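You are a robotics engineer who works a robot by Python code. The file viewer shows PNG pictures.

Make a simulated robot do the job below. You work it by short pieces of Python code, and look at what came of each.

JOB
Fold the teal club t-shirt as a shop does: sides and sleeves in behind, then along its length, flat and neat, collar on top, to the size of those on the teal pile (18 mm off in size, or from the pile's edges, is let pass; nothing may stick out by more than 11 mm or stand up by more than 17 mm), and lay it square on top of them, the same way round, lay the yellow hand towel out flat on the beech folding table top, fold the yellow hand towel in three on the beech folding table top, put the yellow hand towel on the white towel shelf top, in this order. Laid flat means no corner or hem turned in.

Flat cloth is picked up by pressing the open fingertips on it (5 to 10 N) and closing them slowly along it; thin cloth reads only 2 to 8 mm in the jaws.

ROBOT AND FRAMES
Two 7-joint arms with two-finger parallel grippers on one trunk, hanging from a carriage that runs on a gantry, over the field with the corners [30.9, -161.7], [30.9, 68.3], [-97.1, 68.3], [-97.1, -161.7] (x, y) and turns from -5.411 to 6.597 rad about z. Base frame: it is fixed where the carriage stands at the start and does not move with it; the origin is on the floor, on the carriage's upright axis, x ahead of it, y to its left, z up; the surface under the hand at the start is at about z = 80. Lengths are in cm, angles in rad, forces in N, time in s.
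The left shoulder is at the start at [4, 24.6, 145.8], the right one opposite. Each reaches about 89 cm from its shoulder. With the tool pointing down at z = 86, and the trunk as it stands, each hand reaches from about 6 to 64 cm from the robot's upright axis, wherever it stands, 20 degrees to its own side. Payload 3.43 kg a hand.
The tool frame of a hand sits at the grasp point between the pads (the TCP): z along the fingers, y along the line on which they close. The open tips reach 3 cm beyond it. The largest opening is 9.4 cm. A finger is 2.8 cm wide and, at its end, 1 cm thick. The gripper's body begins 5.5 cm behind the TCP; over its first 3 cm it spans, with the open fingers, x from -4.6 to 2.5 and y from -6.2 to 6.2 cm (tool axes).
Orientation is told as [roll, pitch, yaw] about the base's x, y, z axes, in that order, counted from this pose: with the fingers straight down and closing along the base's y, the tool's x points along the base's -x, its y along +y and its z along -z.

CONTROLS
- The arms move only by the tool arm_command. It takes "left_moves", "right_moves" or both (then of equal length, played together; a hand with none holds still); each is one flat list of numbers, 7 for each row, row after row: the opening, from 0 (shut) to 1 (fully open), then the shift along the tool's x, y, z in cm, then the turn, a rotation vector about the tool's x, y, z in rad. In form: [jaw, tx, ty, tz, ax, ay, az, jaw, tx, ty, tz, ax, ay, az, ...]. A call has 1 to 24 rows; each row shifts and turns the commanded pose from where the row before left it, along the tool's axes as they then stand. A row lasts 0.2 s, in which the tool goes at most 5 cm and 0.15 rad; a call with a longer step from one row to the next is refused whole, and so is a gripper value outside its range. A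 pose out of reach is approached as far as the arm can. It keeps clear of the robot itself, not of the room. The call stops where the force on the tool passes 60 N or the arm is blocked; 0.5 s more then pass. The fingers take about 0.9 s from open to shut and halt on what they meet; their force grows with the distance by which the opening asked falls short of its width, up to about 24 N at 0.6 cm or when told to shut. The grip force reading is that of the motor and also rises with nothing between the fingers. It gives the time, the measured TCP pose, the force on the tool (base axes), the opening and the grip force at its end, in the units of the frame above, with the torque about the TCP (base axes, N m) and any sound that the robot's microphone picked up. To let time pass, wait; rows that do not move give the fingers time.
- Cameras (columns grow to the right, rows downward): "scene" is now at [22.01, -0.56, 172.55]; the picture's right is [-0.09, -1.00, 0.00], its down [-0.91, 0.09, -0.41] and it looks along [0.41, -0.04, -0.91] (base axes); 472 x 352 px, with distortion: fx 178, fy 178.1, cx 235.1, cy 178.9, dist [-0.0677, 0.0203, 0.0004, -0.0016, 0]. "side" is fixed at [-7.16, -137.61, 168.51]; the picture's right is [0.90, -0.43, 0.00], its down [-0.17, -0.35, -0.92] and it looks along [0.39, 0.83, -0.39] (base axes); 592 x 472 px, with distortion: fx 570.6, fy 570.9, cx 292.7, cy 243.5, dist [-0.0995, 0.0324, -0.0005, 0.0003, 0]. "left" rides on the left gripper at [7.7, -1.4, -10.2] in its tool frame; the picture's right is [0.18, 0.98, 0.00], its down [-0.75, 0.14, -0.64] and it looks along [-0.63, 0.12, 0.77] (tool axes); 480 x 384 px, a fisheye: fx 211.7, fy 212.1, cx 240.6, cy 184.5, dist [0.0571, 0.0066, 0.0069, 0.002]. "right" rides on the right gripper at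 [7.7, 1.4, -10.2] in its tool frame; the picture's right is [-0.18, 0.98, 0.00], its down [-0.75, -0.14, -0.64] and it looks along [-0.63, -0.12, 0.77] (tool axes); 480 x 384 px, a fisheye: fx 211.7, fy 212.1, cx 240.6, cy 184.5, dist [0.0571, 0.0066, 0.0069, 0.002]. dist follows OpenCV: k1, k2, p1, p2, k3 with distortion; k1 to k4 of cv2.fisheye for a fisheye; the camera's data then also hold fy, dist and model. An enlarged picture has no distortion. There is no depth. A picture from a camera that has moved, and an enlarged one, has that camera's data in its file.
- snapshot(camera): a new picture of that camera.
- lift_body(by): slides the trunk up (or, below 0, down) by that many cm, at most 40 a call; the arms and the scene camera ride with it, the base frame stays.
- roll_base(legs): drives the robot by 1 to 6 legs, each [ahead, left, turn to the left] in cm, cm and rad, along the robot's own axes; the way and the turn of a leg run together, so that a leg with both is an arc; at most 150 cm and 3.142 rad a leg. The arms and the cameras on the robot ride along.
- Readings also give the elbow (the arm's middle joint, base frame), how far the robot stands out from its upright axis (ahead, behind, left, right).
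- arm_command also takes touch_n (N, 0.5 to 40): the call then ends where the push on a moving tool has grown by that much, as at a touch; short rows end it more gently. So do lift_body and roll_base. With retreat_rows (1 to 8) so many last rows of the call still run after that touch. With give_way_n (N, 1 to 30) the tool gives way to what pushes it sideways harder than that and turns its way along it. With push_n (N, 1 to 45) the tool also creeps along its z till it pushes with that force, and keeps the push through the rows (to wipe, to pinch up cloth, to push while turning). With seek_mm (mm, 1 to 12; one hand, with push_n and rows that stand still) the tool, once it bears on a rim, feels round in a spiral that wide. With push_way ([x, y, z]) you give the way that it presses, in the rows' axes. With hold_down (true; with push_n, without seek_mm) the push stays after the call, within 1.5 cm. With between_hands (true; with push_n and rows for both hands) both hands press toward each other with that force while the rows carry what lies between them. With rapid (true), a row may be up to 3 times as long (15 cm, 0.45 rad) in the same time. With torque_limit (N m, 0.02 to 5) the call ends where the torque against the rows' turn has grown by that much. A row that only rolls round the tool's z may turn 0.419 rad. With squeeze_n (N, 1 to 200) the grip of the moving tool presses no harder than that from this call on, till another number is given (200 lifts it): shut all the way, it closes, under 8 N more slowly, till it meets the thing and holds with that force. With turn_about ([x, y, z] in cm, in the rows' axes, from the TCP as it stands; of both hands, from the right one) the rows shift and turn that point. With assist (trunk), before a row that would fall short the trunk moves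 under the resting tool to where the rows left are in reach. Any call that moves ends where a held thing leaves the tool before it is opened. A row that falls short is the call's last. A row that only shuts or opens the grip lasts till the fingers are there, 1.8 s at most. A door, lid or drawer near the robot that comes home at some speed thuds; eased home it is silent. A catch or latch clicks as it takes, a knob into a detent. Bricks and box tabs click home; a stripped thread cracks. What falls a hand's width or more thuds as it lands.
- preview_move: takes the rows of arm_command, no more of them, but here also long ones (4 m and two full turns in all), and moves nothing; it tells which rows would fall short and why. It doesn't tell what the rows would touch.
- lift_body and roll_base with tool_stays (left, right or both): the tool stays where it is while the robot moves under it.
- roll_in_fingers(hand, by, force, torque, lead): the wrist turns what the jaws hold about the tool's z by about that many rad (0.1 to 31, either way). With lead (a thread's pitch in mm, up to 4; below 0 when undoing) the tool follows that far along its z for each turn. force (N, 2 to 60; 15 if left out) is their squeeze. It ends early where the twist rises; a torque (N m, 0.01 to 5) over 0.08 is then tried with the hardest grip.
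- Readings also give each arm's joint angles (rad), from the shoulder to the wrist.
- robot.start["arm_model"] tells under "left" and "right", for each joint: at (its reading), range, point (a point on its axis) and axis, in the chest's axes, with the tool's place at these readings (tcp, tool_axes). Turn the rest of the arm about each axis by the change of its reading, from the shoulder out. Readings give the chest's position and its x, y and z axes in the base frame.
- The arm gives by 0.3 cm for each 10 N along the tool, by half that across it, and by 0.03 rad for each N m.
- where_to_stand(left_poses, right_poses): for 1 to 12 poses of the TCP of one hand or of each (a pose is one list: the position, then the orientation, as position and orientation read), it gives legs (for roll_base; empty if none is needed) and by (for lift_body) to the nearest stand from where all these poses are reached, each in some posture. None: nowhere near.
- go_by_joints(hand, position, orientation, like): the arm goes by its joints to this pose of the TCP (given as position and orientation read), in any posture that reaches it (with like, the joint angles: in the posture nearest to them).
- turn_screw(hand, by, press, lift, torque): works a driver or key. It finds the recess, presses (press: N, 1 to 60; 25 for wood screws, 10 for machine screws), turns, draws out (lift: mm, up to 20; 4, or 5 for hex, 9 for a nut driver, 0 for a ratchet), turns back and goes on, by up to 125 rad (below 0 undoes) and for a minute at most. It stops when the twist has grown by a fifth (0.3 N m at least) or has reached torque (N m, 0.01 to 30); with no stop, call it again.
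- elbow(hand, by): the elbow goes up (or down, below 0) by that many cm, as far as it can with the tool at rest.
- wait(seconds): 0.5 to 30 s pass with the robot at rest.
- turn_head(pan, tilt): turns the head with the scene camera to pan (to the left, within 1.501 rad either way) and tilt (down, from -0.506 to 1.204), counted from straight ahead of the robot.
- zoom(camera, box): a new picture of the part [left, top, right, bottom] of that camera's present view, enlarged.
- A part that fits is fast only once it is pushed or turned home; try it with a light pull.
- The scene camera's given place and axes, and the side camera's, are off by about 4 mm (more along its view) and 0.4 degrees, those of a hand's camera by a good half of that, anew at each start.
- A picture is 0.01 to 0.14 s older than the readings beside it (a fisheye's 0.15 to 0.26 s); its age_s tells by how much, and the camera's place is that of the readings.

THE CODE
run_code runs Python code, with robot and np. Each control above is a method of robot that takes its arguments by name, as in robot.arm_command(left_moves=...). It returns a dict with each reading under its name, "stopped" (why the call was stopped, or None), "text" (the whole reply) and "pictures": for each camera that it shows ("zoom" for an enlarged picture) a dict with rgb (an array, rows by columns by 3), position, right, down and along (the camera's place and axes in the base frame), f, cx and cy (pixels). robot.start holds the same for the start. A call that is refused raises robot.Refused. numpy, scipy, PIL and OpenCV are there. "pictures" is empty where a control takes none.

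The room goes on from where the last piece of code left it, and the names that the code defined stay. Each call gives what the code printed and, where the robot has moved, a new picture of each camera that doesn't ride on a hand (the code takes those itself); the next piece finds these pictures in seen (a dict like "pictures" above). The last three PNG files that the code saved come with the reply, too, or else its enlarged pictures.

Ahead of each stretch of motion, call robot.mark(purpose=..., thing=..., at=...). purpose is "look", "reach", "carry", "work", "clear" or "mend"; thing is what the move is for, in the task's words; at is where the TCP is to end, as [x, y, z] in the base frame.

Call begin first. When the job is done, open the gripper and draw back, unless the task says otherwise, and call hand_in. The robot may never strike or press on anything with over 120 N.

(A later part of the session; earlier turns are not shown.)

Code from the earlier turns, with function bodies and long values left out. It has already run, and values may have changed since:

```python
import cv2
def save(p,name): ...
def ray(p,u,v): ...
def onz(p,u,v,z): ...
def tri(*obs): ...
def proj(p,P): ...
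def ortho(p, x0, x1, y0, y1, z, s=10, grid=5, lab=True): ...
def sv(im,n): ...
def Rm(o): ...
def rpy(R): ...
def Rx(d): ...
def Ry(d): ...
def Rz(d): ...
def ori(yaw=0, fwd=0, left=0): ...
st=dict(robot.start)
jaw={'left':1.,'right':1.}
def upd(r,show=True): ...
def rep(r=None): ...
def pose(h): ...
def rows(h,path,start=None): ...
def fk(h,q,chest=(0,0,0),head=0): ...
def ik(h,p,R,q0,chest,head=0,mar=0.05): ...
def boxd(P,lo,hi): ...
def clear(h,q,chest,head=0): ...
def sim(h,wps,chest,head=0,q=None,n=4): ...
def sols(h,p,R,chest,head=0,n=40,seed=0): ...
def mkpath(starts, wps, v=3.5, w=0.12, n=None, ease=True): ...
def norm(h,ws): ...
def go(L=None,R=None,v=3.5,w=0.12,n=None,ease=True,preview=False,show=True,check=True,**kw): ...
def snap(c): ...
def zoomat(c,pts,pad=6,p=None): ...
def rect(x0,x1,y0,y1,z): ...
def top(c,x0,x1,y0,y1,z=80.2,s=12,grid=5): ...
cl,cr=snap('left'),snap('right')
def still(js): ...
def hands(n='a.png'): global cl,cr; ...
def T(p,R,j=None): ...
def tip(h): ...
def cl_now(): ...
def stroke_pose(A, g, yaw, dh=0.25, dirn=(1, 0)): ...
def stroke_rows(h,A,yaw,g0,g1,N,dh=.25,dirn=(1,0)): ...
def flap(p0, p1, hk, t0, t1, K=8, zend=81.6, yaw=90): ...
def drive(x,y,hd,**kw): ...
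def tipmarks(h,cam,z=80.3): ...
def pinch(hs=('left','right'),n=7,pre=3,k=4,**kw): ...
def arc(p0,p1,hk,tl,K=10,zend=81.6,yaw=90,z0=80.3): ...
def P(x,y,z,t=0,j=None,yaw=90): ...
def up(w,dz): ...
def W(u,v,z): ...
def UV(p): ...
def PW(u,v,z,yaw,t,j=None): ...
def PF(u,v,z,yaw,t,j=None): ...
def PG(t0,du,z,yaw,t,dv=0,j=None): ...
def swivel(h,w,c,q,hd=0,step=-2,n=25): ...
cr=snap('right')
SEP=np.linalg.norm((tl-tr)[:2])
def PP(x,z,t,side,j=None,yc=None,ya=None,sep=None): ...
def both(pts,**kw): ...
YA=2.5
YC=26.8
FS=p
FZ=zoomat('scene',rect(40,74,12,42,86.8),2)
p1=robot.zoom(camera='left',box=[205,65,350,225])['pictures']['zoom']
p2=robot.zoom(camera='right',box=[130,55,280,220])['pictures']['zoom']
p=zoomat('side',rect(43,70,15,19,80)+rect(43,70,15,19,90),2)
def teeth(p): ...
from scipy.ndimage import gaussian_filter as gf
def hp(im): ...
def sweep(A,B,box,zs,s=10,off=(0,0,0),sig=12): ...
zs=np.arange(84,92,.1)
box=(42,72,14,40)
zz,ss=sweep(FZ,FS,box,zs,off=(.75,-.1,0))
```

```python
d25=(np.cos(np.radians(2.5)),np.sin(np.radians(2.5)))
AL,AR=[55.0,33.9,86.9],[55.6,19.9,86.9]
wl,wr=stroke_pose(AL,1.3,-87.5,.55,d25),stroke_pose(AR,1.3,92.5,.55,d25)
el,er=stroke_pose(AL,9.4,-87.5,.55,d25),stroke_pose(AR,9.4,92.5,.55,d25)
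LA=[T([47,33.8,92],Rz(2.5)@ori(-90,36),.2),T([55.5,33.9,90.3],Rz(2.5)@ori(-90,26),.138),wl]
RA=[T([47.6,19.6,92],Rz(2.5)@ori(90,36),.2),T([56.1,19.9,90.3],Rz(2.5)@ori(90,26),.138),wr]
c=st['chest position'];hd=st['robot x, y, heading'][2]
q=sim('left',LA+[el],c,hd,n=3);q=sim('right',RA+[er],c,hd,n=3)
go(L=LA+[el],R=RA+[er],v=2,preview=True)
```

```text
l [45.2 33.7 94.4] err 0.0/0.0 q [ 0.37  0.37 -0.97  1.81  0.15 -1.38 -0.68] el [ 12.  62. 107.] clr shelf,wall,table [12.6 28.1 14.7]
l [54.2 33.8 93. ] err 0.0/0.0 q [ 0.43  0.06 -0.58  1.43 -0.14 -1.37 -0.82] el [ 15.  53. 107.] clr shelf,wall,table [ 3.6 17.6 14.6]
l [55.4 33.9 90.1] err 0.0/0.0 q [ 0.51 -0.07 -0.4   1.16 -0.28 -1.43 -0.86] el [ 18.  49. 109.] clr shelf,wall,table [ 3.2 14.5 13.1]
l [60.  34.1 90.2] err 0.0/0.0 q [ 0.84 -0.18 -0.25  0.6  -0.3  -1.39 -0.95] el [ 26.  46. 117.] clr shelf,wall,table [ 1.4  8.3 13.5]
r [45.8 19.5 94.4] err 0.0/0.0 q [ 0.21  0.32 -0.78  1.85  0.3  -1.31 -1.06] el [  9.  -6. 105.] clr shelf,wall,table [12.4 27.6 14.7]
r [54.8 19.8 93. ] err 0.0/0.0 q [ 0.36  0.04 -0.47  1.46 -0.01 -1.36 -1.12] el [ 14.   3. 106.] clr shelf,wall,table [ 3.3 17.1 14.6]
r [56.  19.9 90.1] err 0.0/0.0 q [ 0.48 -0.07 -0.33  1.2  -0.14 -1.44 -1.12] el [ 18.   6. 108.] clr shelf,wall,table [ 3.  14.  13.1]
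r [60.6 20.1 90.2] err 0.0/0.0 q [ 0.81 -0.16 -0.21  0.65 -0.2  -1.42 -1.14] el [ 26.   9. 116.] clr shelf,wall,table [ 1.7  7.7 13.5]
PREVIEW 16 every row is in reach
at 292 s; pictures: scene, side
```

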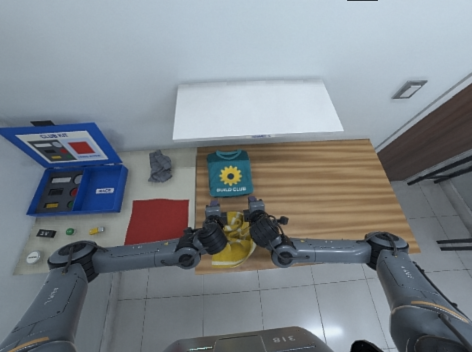

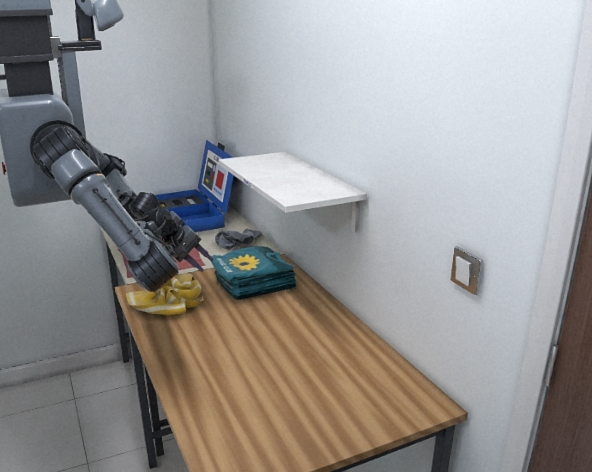

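```python
robot.mark(purpose='work',thing='folded teal club t-shirt: smooth it flat on the pile',at=[60,34,90])
r=upd(robot.roll_base(legs=[[6,0,0]]),False)
go(L=[T([46.3,33.9,91],Rz(2.5)@ori(-90,12),.138),T([46.6,33.9,87.0],Rz(2.5)@ori(-90,4),.138)],R=[T([46.6,19.7,91],Rz(2.5)@ori(90,12),.138),T([46.9,19.7,87.0],Rz(2.5)@ori(90,4),.138)],v=1.5,w=.1)
r=upd(robot.arm_command(left_moves=still([.138]*5),right_moves=still([.138]*5),push_n=7));print(tip('left'),tip('right'))
cl_now()
p=zoomat('side',rect(42,72,14,40,80)+[[45,18,92]],3);save(p,'a.png')
LA=[T([47,33.9,90],Rz(2.5)@ori(-90,14)),T([51.5,33.9,91],Rz(2.5)@ori(-90,24))]
RA=[T([47.3,19.7,90],Rz(2.5)@ori(90,14)),T([52,19.8,91],Rz(2.5)@ori(90,24))]
go(L=LA,R=RA,v=1.6,w=.08);cl_now()
c=st['chest position'];hd=st['robot x, y, heading'][2]
q=sim('left',[T([55.5,33.9,90],Rz(2.5)@ori(-90,24)),wl,el],c,hd,n=3);q=sim('right',[T([56.1,19.9,90],Rz(2.5)@ori(90,24)),wr,er],c,hd,n=3)
p=zoomat('side',rect(42,72,14,40,80)+[[45,18,92]],3);save(p,'b.png')
p=zoomat('side',rect(44,66,14,40,104)+rect(44,66,14,40,121),3);save(p,'c.png')
```

```text
l p [46.51, 33.89, 90.18] o [ 0.07 -0.   -1.53] F [-1.2, 0.9, 7.0] w 1.26 g 0.1 el [13.6, 50.3, 103.9]
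r p [46.77, 19.71, 90.11] o [-0.07  0.    1.62] F [1.0, -1.6, 5.5] w 1.22 g 0.1 el [14.3, 3.5, 103.9]
t 295.7 base [1.19, 27.41, 0.009] chest [1.28, 27.43, 136.76]
l p [46.51, 33.88, 90.17] o [ 0.07 -0.   -1.53] F [-1.3, 1.1, 7.1] w 1.26 g 0.0 el [13.6, 50.3, 103.9]
r p [46.81, 19.72, 90.07] o [-0.07  0.    1.62] F [-0.5, -1.8, 6.4] w 1.22 g 0.1 el [14.3, 3.5, 103.9]
t 296.9 base [1.19, 27.41, 0.009] chest [1.28, 27.42, 136.76]
[46.70793365 33.88228555 87.17653762] [47.01363459 19.72921131 87.07693333]
left clear shelf,wall,table (4.7, 21.9, 14.1) [0.18, -0.009, -0.552, 1.641, 0.298, -1.749, -1.286]
right clear shelf,wall,table (4.8, 21.7, 14.0) [0.182, 0.033, -0.567, 1.656, 0.508, -1.758, -1.541]
l p [50.23, 33.84, 93.58] o [ 0.42 -0.   -1.52] F [0.0, 1.1, 1.8] w 1.26 g 0.1 el [14.9, 55.7, 104.4]
r p [50.73, 19.71, 93.5] o [-0.42  0.    1.61] F [0.5, 0.5, -1.3] w 1.26 g 0.1 el [13.8, 0.4, 103.8]
t 298.9 base [1.19, 27.41, 0.009] chest [1.26, 27.4, 136.75]
left clear shelf,wall,table (5.3, 21.2, 15.5) [0.234, 0.166, -0.742, 1.763, 0.323, -1.517, -1.107]
right clear shelf,wall,table (5.0, 20.9, 15.4) [0.171, 0.131, -0.651, 1.782, 0.51, -1.487, -1.447]
l [54.3 33.8 92.7] err 0.0/0.0 q [ 0.28  0.09 -0.64  1.62  0.19 -1.46 -1.08] el [ 17.  53. 105.] clr shelf,wall,table [ 3.3 17.2 14.6]
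l [55.4 33.9 90.1] err 0.0/0.0 q [ 0.32 -0.04 -0.47  1.44  0.04 -1.53 -1.1 ] el [ 18.  50. 106.] clr shelf,wall,table [ 3.1 14.5 13.1]
l [60.  34.1 90.2] err 0.0/0.0 q [ 0.54 -0.16 -0.29  1.08 -0.07 -1.59 -1.13] el [ 25.  46. 110.] clr shelf,wall,table [ 3.1  8.3 13.5]
r [54.9 19.8 92.7] err 0.0/0.0 q [ 0.23  0.05 -0.55  1.64  0.34 -1.44 -1.39] el [ 16.   3. 104.] clr shelf,wall,table [ 3.  16.7 14.6]
r [56.  19.9 90.1] err 0.0/0.0 q [ 0.3  -0.05 -0.42  1.45  0.18 -1.52 -1.36] el [ 18.   6. 105.] clr shelf,wall,table [ 2.9 14.  13.1]
r [60.6 20.1 90.2] err 0.0/0.0 q [ 0.54 -0.15 -0.28  1.09  0.04 -1.59 -1.34] el [ 25.   9. 110.] clr shelf,wall,table [ 3.1  7.7 13.5]
at 299 s; pictures: scene, side, a.png, b.png, c.png
```

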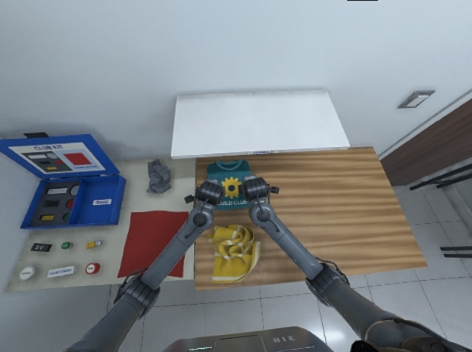

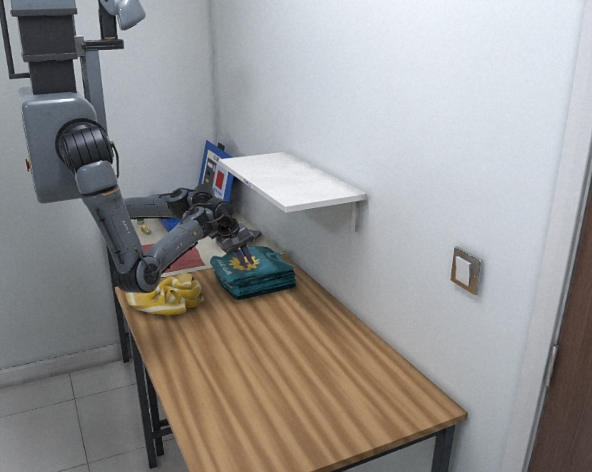

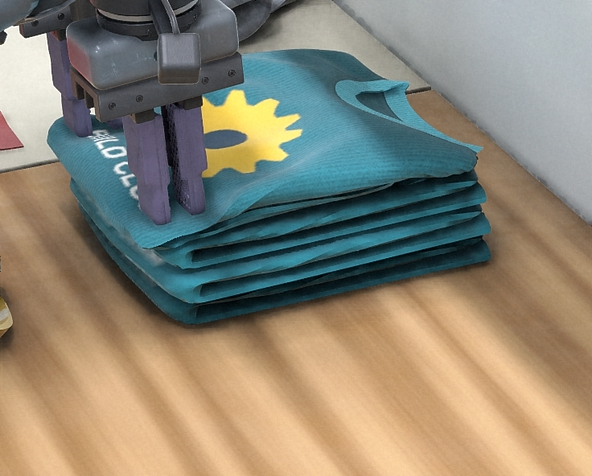

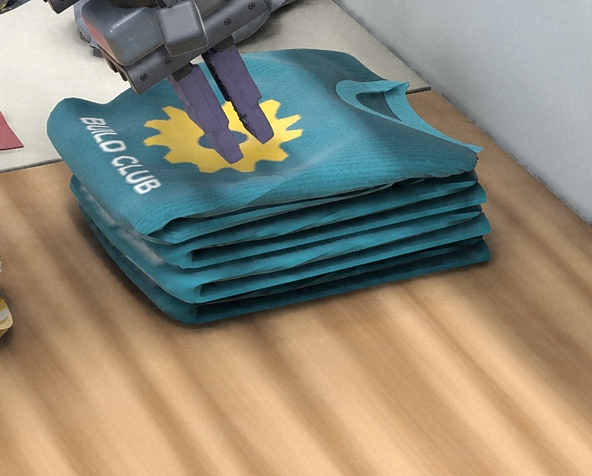

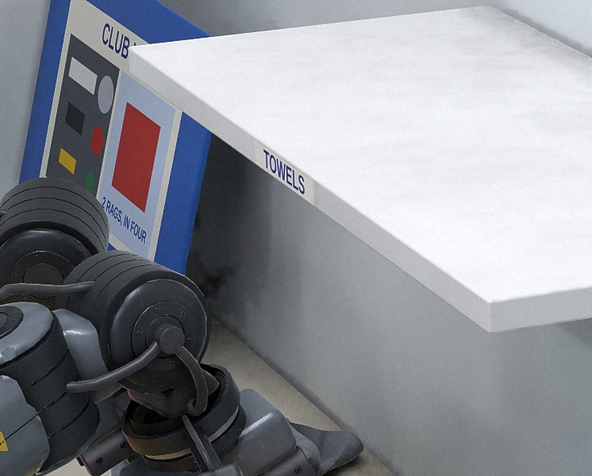

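```python
hands('a.png')
p1=robot.zoom(camera='left',box=[110,40,350,215])['pictures']['zoom'];p2=robot.zoom(camera='right',box=[130,40,370,215])['pictures']['zoom']
sv(np.hstack([p1['rgb'],p2['rgb']]),'a.png')
print(cl['position'],cr['position'])
sv(np.hstack([ortho(cl,40,72,24,42,87.3,22,2),ortho(cr,40,72,12,30,87.3,22,2)]),'b.png')
sv(top('scene',38,76,10,44,87.3,18),'c.png')
```

```text
[ 44.43  41.25 102.36] [ 45.61  11.85 102.17]
at 299 s; pictures: a.png, b.png, c.png
```

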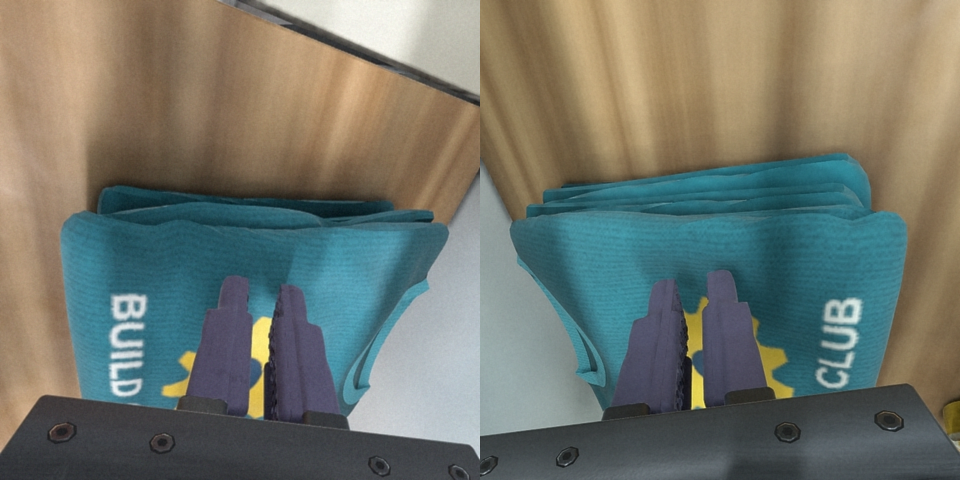

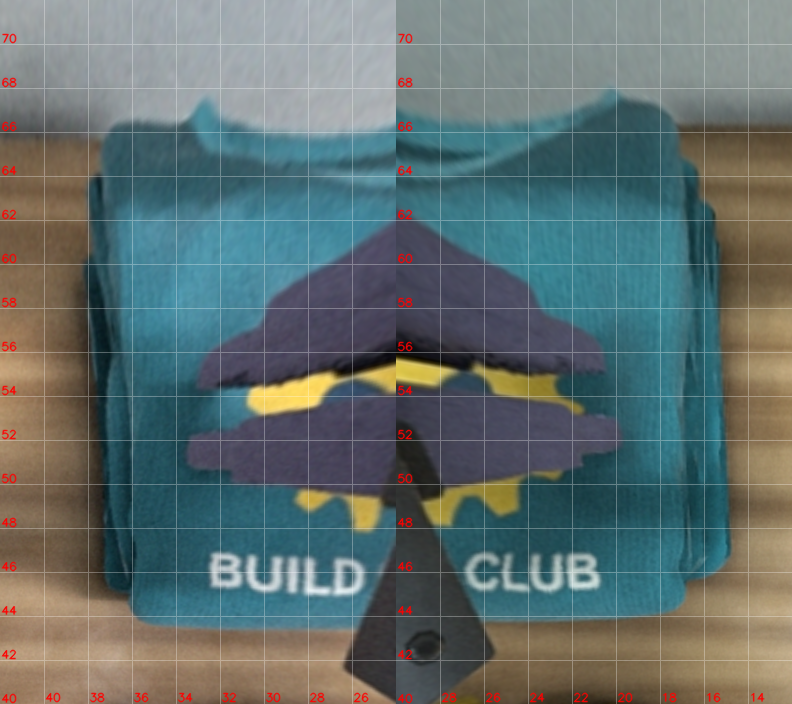

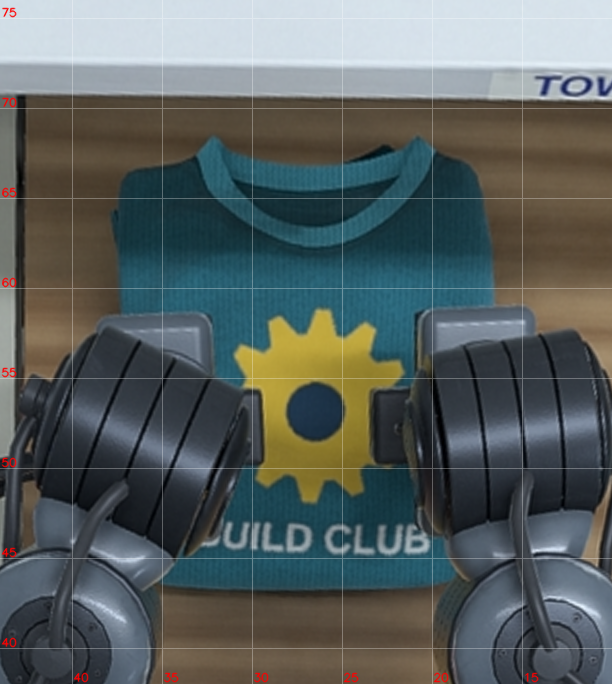

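```python
robot.mark(purpose='mend',thing='folded teal club t-shirt: grip the fold to lay it anew',at=[47.5,34,90])
dB=(-np.cos(np.radians(2)),-np.sin(np.radians(2)))
BL,BR=[48.85,34.05,87.25],[49.15,19.1,87.2]
wl,wr=stroke_pose(BL,5.2,-88,-.5,dB),stroke_pose(BR,5.2,92,-.5,dB)
go(L=[up(wl,3.8),wl],R=[up(wr,3.8),wr],v=1.3,w=.08,show=False);cl_now()
r=upd(robot.arm_command(left_moves=still([jaw['left']]*4),right_moves=still([jaw['right']]*4),push_n=6));print(tip('left'),tip('right'))
p1=robot.zoom(camera='left',box=[150,60,330,210])['pictures']['zoom'];p2=robot.zoom(camera='right',box=[150,60,330,210])['pictures']['zoom']
sv(np.hstack([p1['rgb'],p2['rgb']]),'a.png')
p=zoomat('side',rect(41,56,14,24,82)+[[45,18,92]],3);save(p,'b.png')
```

```text
left clear shelf,wall,table (5.6, 23.0, 13.9) [0.154, 0.014, -0.567, 1.679, 0.264, -1.742, -1.244]
right clear shelf,wall,table (5.5, 22.9, 13.8) [0.141, 0.056, -0.557, 1.71, 0.468, -1.751, -1.501]
l p [45.54, 33.93, 89.89] o [ 0.08  0.   -1.53] F [-0.9, 1.3, 4.7] w 5.17 g 0.1 el [12.7, 50.9, 103.7]
r p [45.82, 19.0, 89.87] o [-0.08 -0.    1.61] F [-0.4, 0.1, 3.8] w 5.24 g 0.1 el [12.9, 2.8, 103.5]
t 302.8 base [1.19, 27.41, 0.009] chest [1.26, 27.41, 136.76]
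[45.78500811 33.95397913 86.90011772] [46.06534695 19.0148701  86.88008633]
at 303 s; pictures: scene, side, a.png, b.png
```

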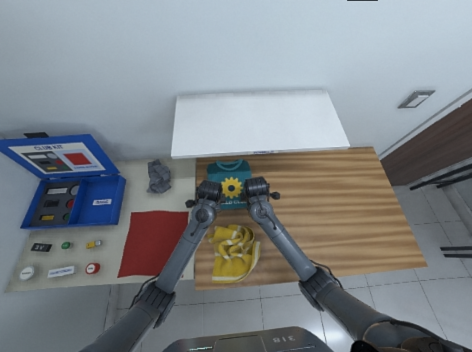

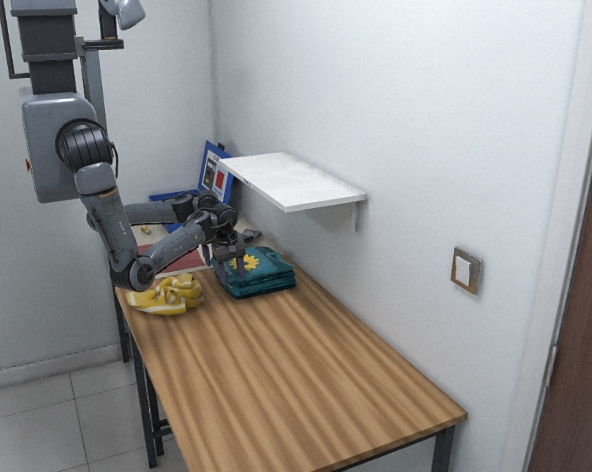

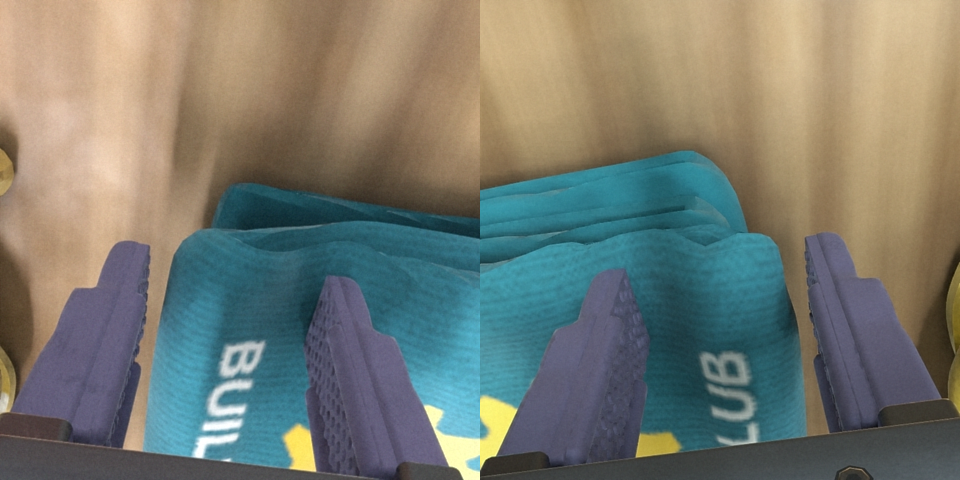

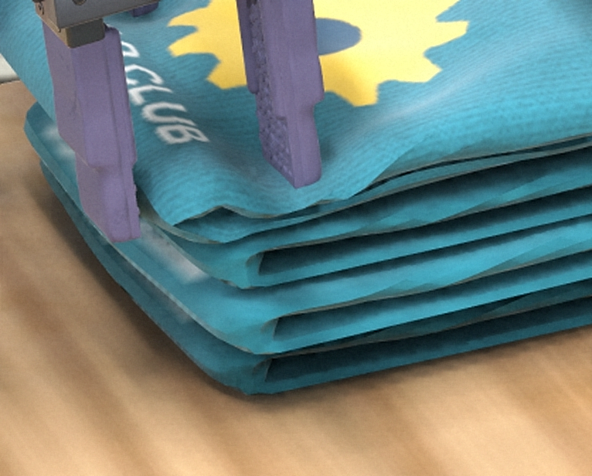

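```python
rep()
print(BL,BR,dB,YC,YA,SEP)
```

```text
l p [45.54, 33.93, 89.89] o [ 0.08  0.   -1.53] F [-0.9, 1.3, 4.7] w 5.17 g 0.1 el [12.7, 50.9, 103.7]
r p [45.82, 19.0, 89.87] o [-0.08 -0.    1.61] F [-0.4, 0.1, 3.8] w 5.24 g 0.1 el [12.9, 2.8, 103.5]
t 302.8 base [1.19, 27.41, 0.009] chest [1.26, 27.41, 136.76]
[48.85, 34.05, 87.25] [49.15, 19.1, 87.2] (np.float64(-0.9993908270190958), np.float64(-0.03489949670250097)) 26.8 2.5 14.855162811663671
at 303 s; pictures: none, as the robot has not moved
```

```python
hands('a.png')
```

```text
at 303 s; pictures: a.png
```

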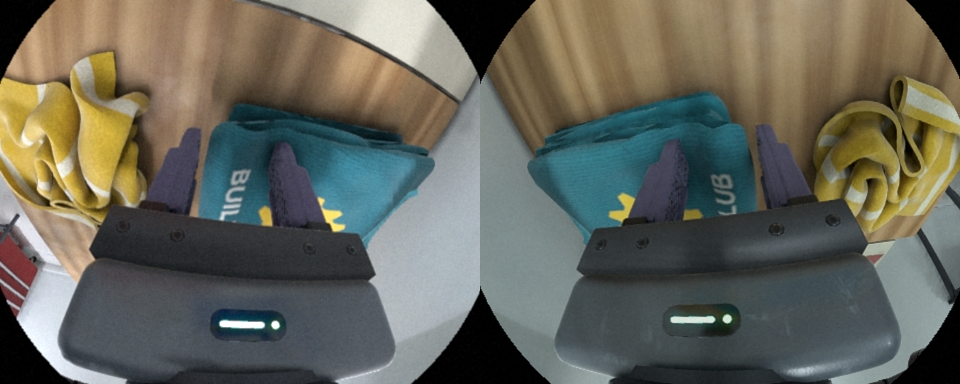

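```python
robot.mark(purpose="mend",thing="teal club t-shirt",at=[47.5,26.5,90])
ml=stroke_rows('left',BL,-88,5.2,2.0,8,-.5,dB)+still([.14,0,0]); mr=stroke_rows('right',BR,92,5.2,2.0,8,-.5,dB)+still([.14,0,0])
upd(robot.arm_command(left_moves=ml,right_moves=mr,push_n=6)); jaw.update(left=0.,right=0.)
print(tip('left'),tip('right'))
hands('a.png')
```

```text
STOPPED: stopped in row 9 (right hand): the held thing left the tool; the commanded pose is now the measured one
l p [46.66, 33.95, 89.91] o [ 0.15  0.   -1.54] F [-0.3, 0.8, 2.8] w 1.97 g 2.0 el [12.8, 51.4, 103.7]
r p [46.79, 19.04, 89.99] o [-0.14 -0.    1.61] F [-0.4, -1.2, 3.6] w 1.9 g 2.3 el [12.9, 2.6, 103.5]
t 305.4 base [1.19, 27.42, 0.009] chest [1.26, 27.42, 136.74]
[47.09919135 33.96396938 86.94235517] [47.21112948 19.06077557 87.01977807]
at 305 s; pictures: scene, side, a.png
```

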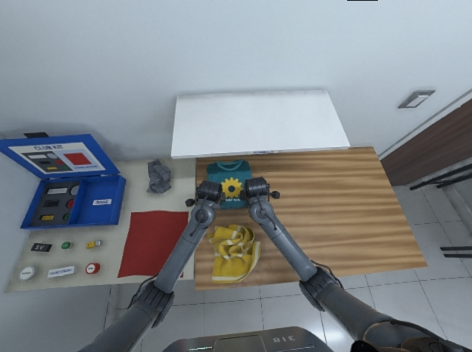

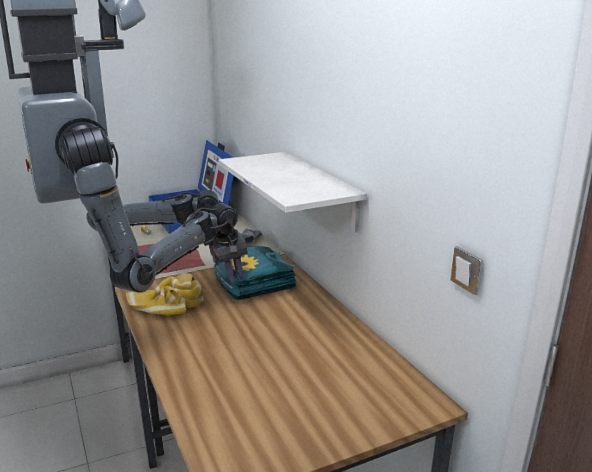

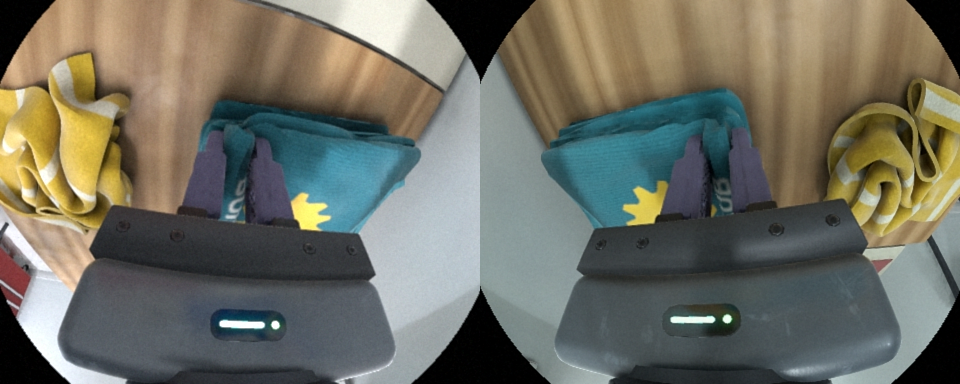

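```python
upd(robot.arm_command(left_moves=still([.14,0,0,0]),right_moves=still([.14,0,0,0]),push_n=6)); jaw.update(left=0.,right=0.)
print(tip('left'),tip('right'))
hands('a.png')
```

```text
l p [46.8, 33.92, 89.95] o [ 0.14 -0.   -1.54] F [-1.1, 1.2, 6.2] w 0.88 g 16.4 el [12.9, 51.3, 103.7]
r p [46.83, 19.06, 90.02] o [-0.14 -0.    1.61] F [-2.3, 0.0, 5.9] w 0.85 g 22.2 el [12.9, 2.7, 103.5]
t 307.2 base [1.19, 27.41, 0.009] chest [1.27, 27.41, 136.75]
[47.23343886 33.92828008 86.98148822] [47.2511085  19.08119669 87.04977807]
at 308 s; pictures: scene, side, a.png
```

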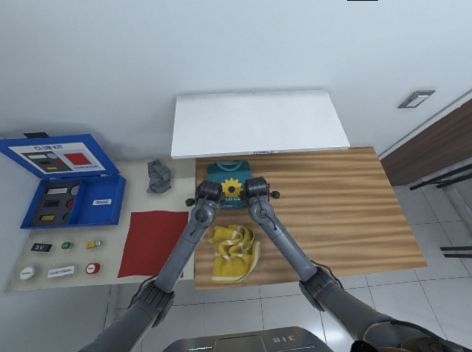

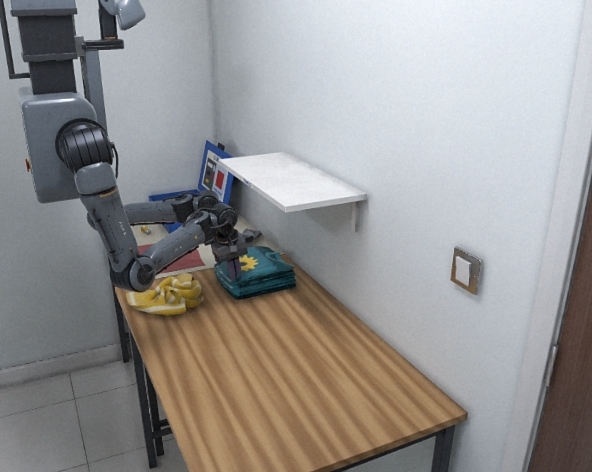

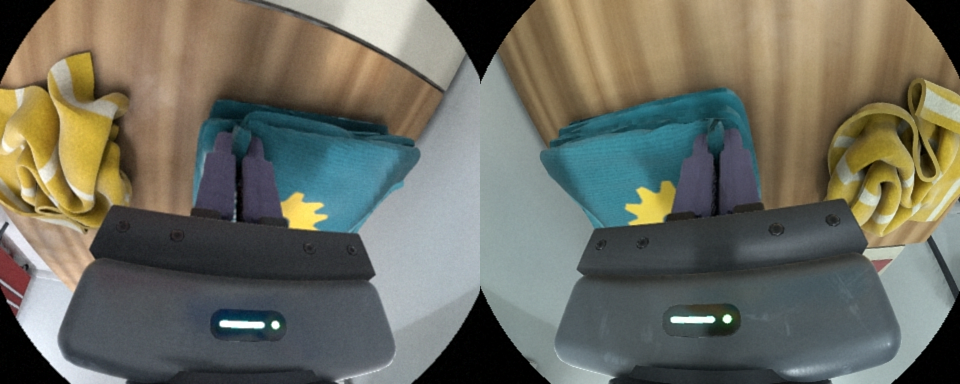

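```python
SEP=float(np.linalg.norm((tip('left')-tip('right'))[:2]));print(SEP)
pts=[(48.5,88.5,20),(53,92,45),(58,97,62),(63,101.5,76),(68.3,106.3,86)]
for h,s in(('left',1),('right',-1)):
    sim(h,[PP(*p,s) for p in pts],st['chest position'],st['robot x, y, heading'][2])
both(pts,preview=True,v=2.5,w=.11);
```

```text
14.847093904229219
l [47.2 34.2 91.3] err 0.0/0.0 q [ 0.15  0.17 -0.7   1.79  0.2  -1.54 -1.03] el [ 13.  56. 104.] clr shelf,wall,table [ 6.2 22.6 13.5]
l [50.6 34.3 94.1] err 0.0/0.0 q [ 0.53  0.49 -1.34  1.83  0.55 -1.29 -0.71] el [ 21.  65. 110.] clr shelf,wall,table [ 8.7 23.8 13.2]
l [55.  34.5 98.4] err 0.0/0.0 q [ 0.83  0.46 -1.73  1.74  1.   -1.19 -0.79] el [ 28.  65. 115.] clr shelf,wall,table [ 8.6 22.  13.6]
l [ 59.8  34.7 102.2] err 0.0/0.0 q [ 0.84  0.4  -1.72  1.6   1.18 -0.98 -0.92] el [ 29.  63. 115.] clr shelf,wall,table [ 6.2 18.9 15.2]
l [ 65.   35.  106.5] err 0.0/0.0 q [ 0.82  0.36 -1.58  1.47  1.12 -0.8  -0.93] el [ 29.  61. 114.] clr shelf,wall,table [ 3.1 14.6 17.2]
r [47.8 19.4 91.3] err 0.0/0.0 q [ 0.1   0.14 -0.62  1.81  0.35 -1.52 -1.32] el [ 12.  -0. 103.] clr shelf,wall,table [ 6.  22.5 13.6]
r [51.2 19.5 94.1] err 0.0/0.0 q [ 0.26  0.41 -0.99  1.86  0.58 -1.15 -1.11] el [ 15.  -8. 106.] clr shelf,wall,table [ 8.2 23.2 13.1]
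r [55.7 19.7 98.4] err 0.0/0.0 q [ 0.39  0.44 -1.16  1.79  0.82 -0.92 -1.16] el [ 19.  -9. 108.] clr shelf,wall,table [ 8.5 21.4 13.6]
r [ 60.4  19.9 102.2] err 0.0/0.0 q [ 0.45  0.39 -1.16  1.68  0.88 -0.68 -1.16] el [ 21.  -7. 108.] clr shelf,wall,table [ 6.2 18.3 15.2]
r [ 65.6  20.1 106.5] err 0.0/0.0 q [ 0.52  0.33 -1.12  1.54  0.85 -0.53 -1.13] el [ 23.  -5. 109.] clr shelf,wall,table [ 3.1 14.  17.2]
PREVIEW 16 every row is in reach
at 310 s; pictures: scene, side
```

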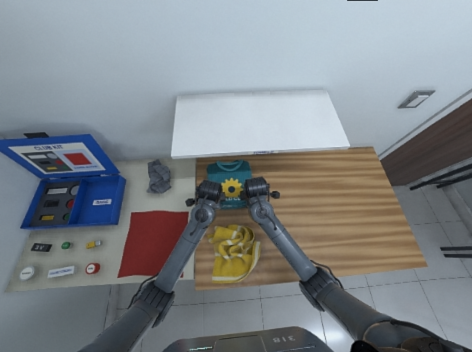

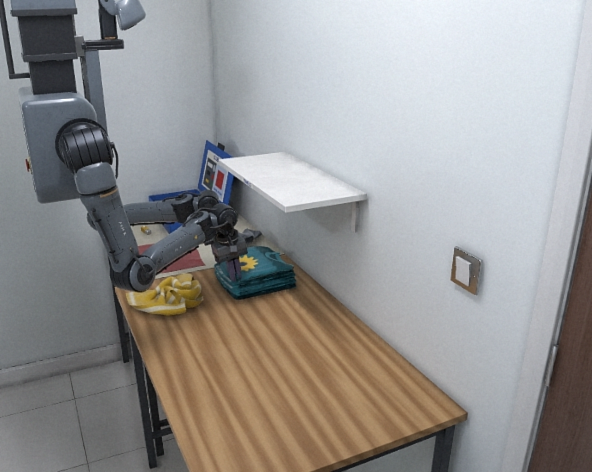

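```python
robot.mark(purpose="mend",thing="teal club t-shirt",at=[65.3,27.6,106.5])
both(pts,v=2.2,w=.1)
hands('a.png')
z=zoomat('side',rect(42,76,14,40,80)+rect(42,76,14,40,112),2);save(z,'b.png')
```

```text
l p [64.95, 34.99, 106.24] o [ 1.5   0.   -1.52] F [-0.6, 0.4, -0.8] w 0.82 g 14.9 el [29.6, 61.2, 115.2]
r p [65.65, 20.11, 106.3] o [-1.5   0.    1.61] F [-0.8, -0.9, -1.6] w 0.75 g 19.6 el [20.6, -3.2, 106.79]
t 313.7 base [1.19, 27.41, 0.009] chest [1.25, 27.41, 136.76]
at 315 s; pictures: scene, side, a.png, b.png
```

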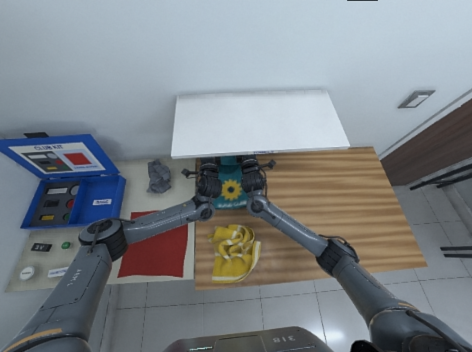

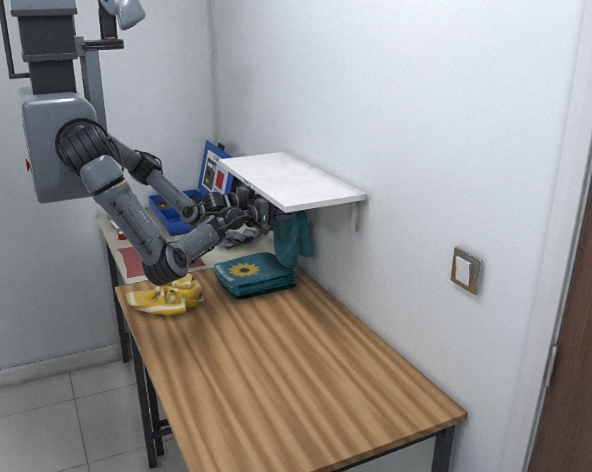

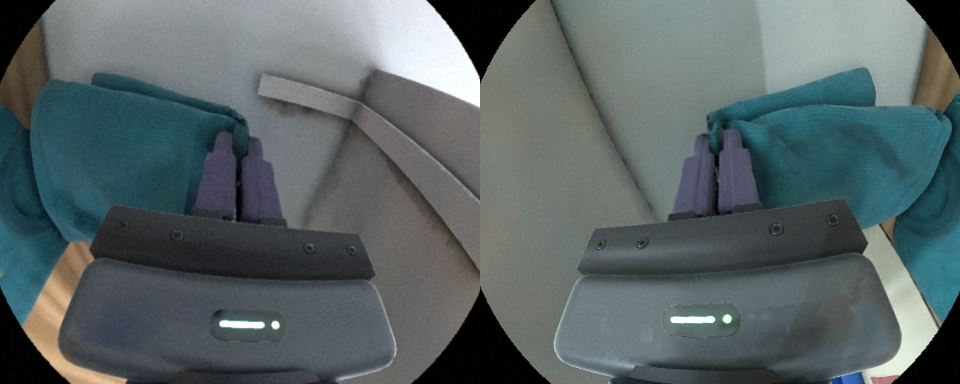

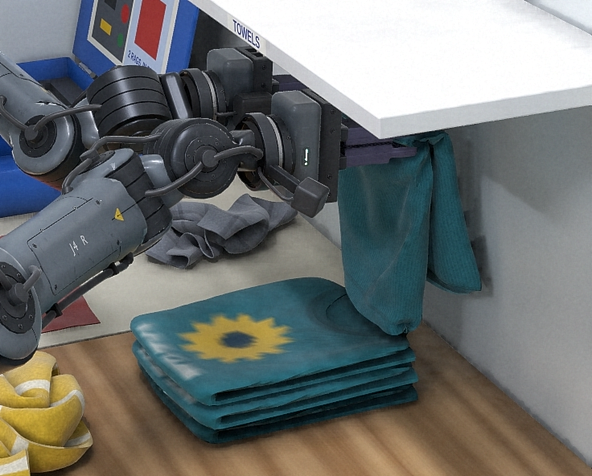

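```python
z=zoomat('side',rect(64,76,15,38,84)+rect(64,76,15,38,108),2);save(z,'b.png');zs=z
print(z['rgb'].shape)
print(tip('left'),tip('right'))
im=z['rgb'].copy()
for P in [tip('right'),tip('left')]+[[68.3,18.2,zz] for zz in (85,90,95,100,105)]:
    u,v=proj(z,P)[0];cv2.circle(im,(int(u),int(v)),2,(255,0,0),-1)
sv(cv2.resize(im,None,fx=1.8,fy=1.8,interpolation=cv2.INTER_CUBIC),'b.png')
zl=robot.zoom(camera='left',box=[0,40,260,260])['pictures']['zoom'];zr=robot.zoom(camera='right',box=[220,40,480,260])['pictures']['zoom']
sv(np.hstack([zl['rgb'],zr['rgb']]),'a.png')
```

```text
(476, 592, 3)
[ 67.93869802  35.12696716 106.01881191] [ 68.64008788  20.22428795 106.08479602]
at 317 s; pictures: b.png, a.png
```

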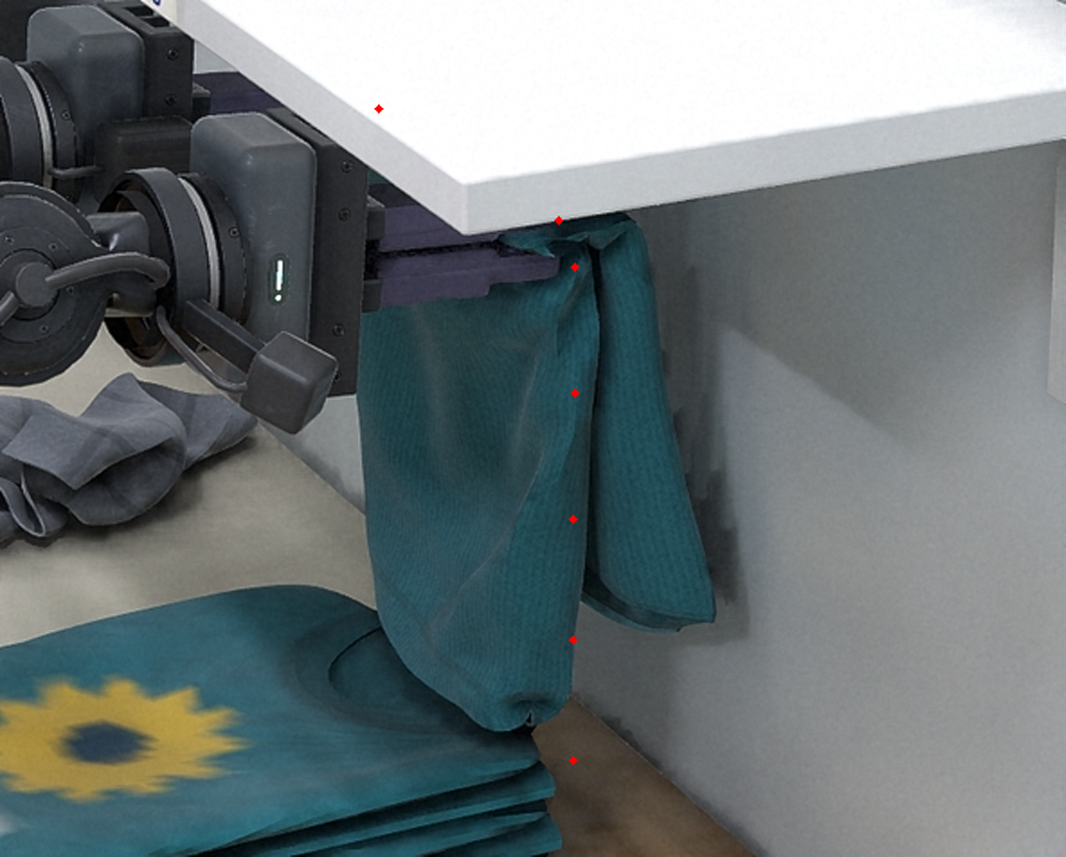

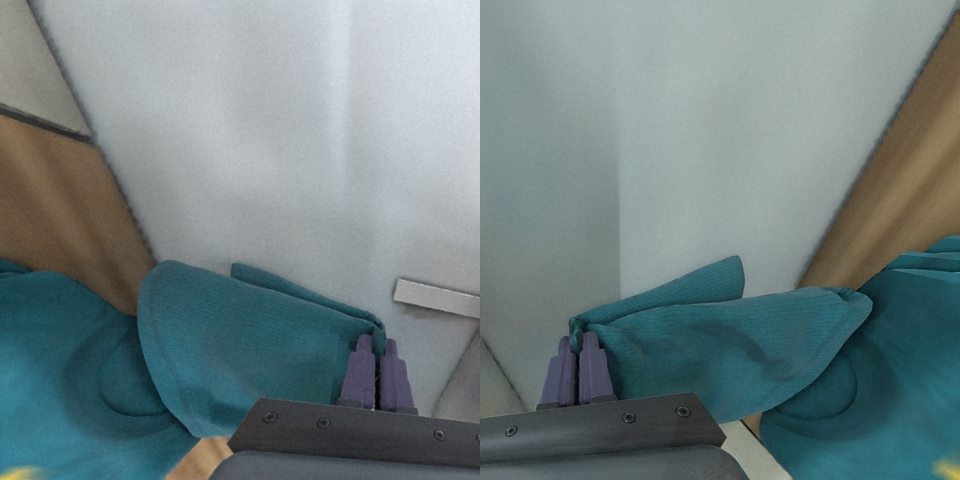

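```python
print('R shoulder',tri((zs,714/1.8,622/1.8),(zr,740-480,257)))
print('R hem',tri((zs,531/1.8,727/1.8),(zr,868-480,305)))
print('R top',tri((zs,634/1.8,220/1.8),(zr,600-480,310)))
# left
for nm,(u,v) in dict(sh=(233,265),hem=(160,262)).items():
    o,d=ray(zl,u,v)
    for y in (36.5,37.3,38): print(nm,y,(o+d*(y-o[1])/d[1]).round(1))
for nm,(u,v) in dict(sh=(260,257),hem=(388,305)).items():
    o,d=ray(zr,u,v)
    for y in (17.5,18.2,19): print(nm,y,(o+d*(y-o[1])/d[1]).round(1))
sc=zoomat('scene',rect(42,76,14,40,86),2);save(sc,'b.png')
```

```text
R shoulder (array([73.8 , 17.22, 90.21]), [0.11, 0.11])
R hem (array([67.12, 20.1 , 85.66]), [0.29, 0.29])
R top (array([ 71.28,  18.8 , 104.84]), [1.27, 1.27])
sh 36.5 [80.4 36.5 85.6]
sh 37.3 [76.7 37.3 88.4]
sh 38 [73.5 38.  90.9]
hem 36.5 [74.8 36.5 82.3]
hem 37.3 [71.9 37.3 85.6]
hem 38 [69.4 38.  88.4]
sh 17.5 [74.8 17.5 89.5]
sh 18.2 [77.3 18.2 87.4]
sh 19 [80.2 19.  85. ]
hem 17.5 [63.2 17.5 92.1]
hem 18.2 [64.1 18.2 90.4]
hem 19 [65.3 19.  88.4]
at 317 s; pictures: b.png
```

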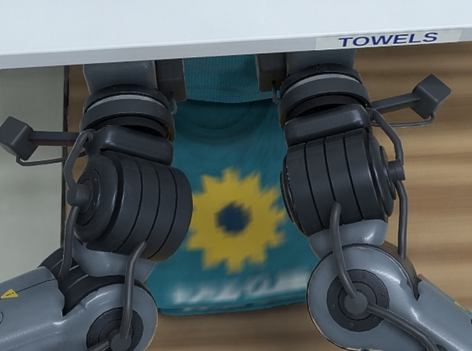

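```python
pts=[(69.2,107.7,84)]
for h,s in(('left',1),('right',-1)):
    sim(h,[PP(*p,s) for p in pts],st['chest position'],st['robot x, y, heading'][2])
robot.mark(purpose="mend",thing="teal club t-shirt",at=[66.2,27.7,108])
both(pts,n=4)
z=zoomat('side',rect(64,76,15,38,84)+rect(64,76,15,38,108),2);zs=z
sv(cv2.resize(z['rgb'],None,fx=1.8,fy=1.8,interpolation=cv2.INTER_CUBIC),'b.png')
zl=robot.zoom(camera='left',box=[0,40,260,260])['pictures']['zoom'];zr=robot.zoom(camera='right',box=[220,40,480,260])['pictures']['zoom']
sv(np.hstack([zl['rgb'],zr['rgb']]),'a.png')
```

```text
l [ 65.9  35.  108. ] err 0.0/0.0 q [ 0.82  0.37 -1.5   1.51  1.04 -0.83 -0.95] el [ 29.  62. 114.] clr shelf,wall,table [ 1.4 13.5 18.4]
r [ 66.5  20.2 108. ] err 0.0/0.0 q [ 0.44  0.26 -0.92  1.58  0.73 -0.52 -1.26] el [ 22.  -3. 107.] clr shelf,wall,table [ 1.4 12.9 19.5]
l p [65.85, 35.02, 107.98] o [ 1.46  0.   -1.52] F [0.0, 1.1, -1.3] w 0.82 g 15.6 el [30.0, 61.8, 116.0]
r p [66.55, 20.16, 108.01] o [-1.46 -0.    1.62] F [-0.4, -1.4, -2.2] w 0.75 g 20.0 el [21.5, -3.3, 107.3]
t 318.3 base [1.19, 27.41, 0.009] chest [1.25, 27.41, 136.76]
at 319 s; pictures: scene, side, b.png, a.png
```

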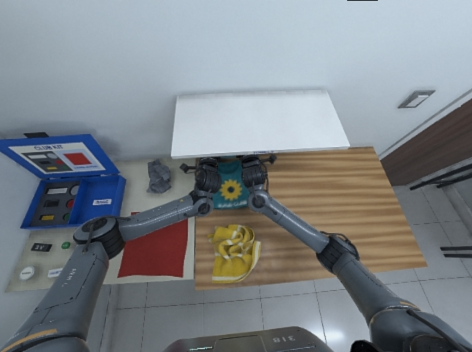

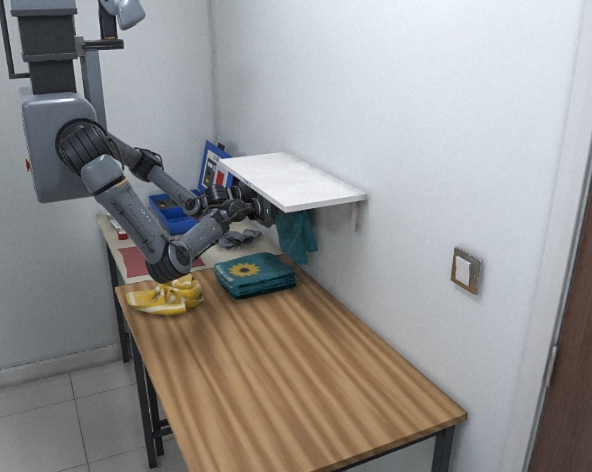

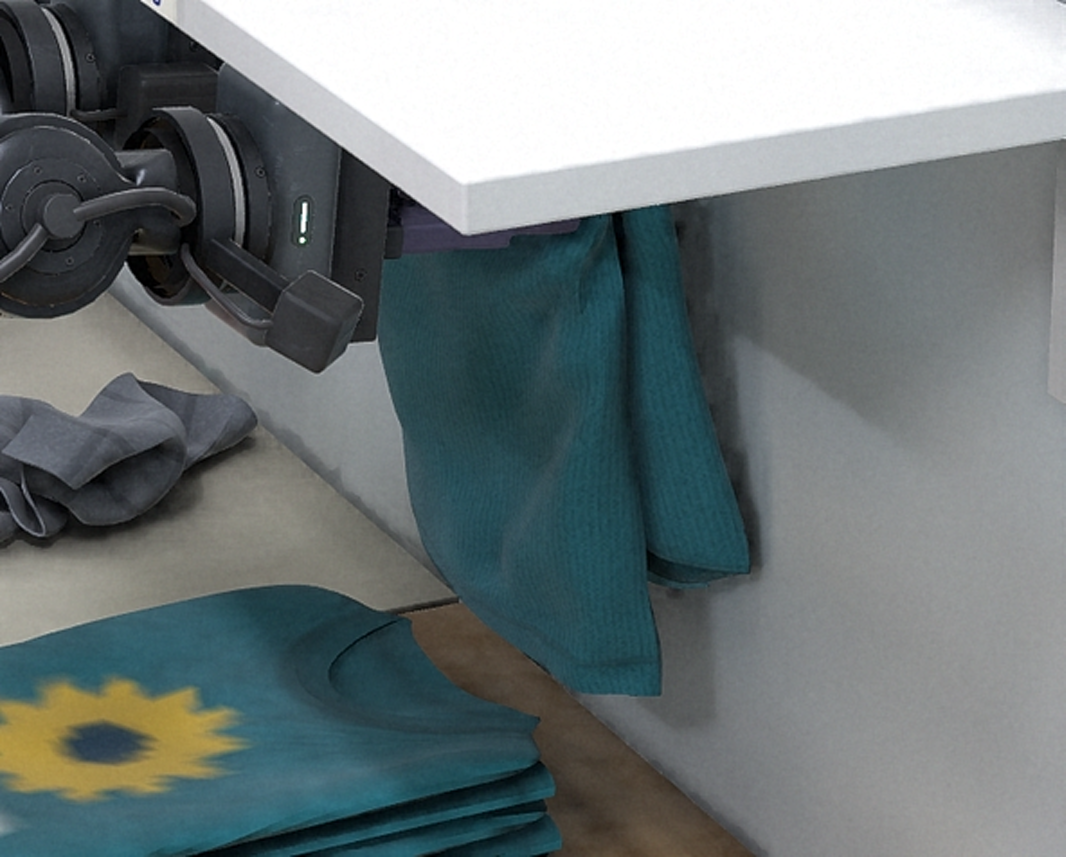

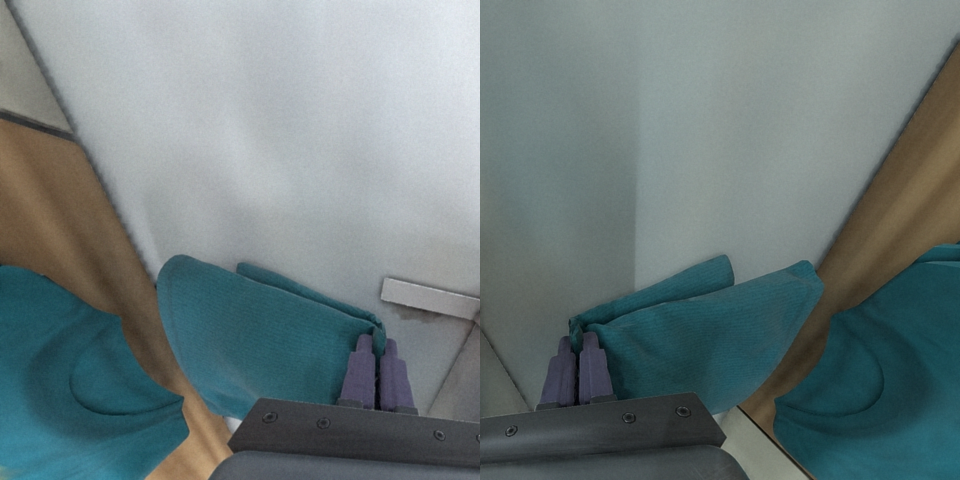

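```python
print(tip('left'),tip('right'))
print('R shoulder',tri((zs,749/1.8,572/1.8),(zr,727-480,256)))
print('R hem',tri((zs,660/1.8,693/1.8),(zr,806-480,262)))
print('R hem2',tri((zs,580/1.8,693/1.8),(zr,824-480,285)))
for nm,(u,v) in dict(sh=(238,264),hem=(175,256),hem2=(157,285)).items():
    o,d=ray(zl,u,v)
    for y in (35,36.5,37.3,38): print(nm,y,(o+d*(y-o[1])/d[1]).round(1))
for nm,(u,v) in dict(h1=(812-480,310),h2=(790-480,350),h3=(760-480,385)).items():
    o,d=ray(zr,u,v)
    for zz in (86.5,87.5): print(nm,zz,(o+d*(zz-o[2])/d[2]).round(1))
for nm,(u,v) in dict(h1=(160,320),h2=(172,350),h3=(195,390)).items():
    o,d=ray(zl,u,v)
    for zz in (86.5,87.5): print('L',nm,zz,(o+d*(zz-o[2])/d[2]).round(1))
```

```text
[ 68.82926122  35.16081281 107.65723954] [ 69.52983209  20.29543139 107.69022034]
R shoulder (array([75.32, 17.32, 91.96]), [0.12, 0.12])
R hem (array([72.21, 18.4 , 87.07]), [0.17, 0.17])
R hem2 (array([69.66, 19.67, 87.17]), [0.41, 0.41])
sh 35 [89.2 35.  80.8]
sh 36.5 [82.2 36.5 86.4]
sh 37.3 [78.4 37.3 89.4]
sh 38 [75.1 38.  92. ]
hem 35 [85.1 35.  74.3]
hem 36.5 [78.9 36.5 81.2]
hem 37.3 [75.6 37.3 84.9]
hem 38 [72.7 38.  88.2]
hem2 35 [72.6 35.  85. ]
hem2 36.5 [69.  36.5 89.7]
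hem2 37.3 [67.1 37.3 92.3]
hem2 38 [65.4 38.  94.5]
h1 86.5 [70.3 21.9 86.5]
h1 87.5 [69.6 21.5 87.5]
h2 86.5 [69.8 26.  86.5]
h2 87.5 [69.2 25.3 87.5]
h3 86.5 [70.2 31.5 86.5]
h3 87.5 [69.6 30.6 87.5]
L h1 86.5 [70.3 32.6 86.5]
L h1 87.5 [69.6 33.  87.5]
L h2 86.5 [69.9 29.5 86.5]
L h2 87.5 [69.2 30.1 87.5]
L h3 86.5 [69.9 23.8 86.5]
L h3 87.5 [69.2 24.7 87.5]
at 319 s; pictures: none, as the robot has not moved
```

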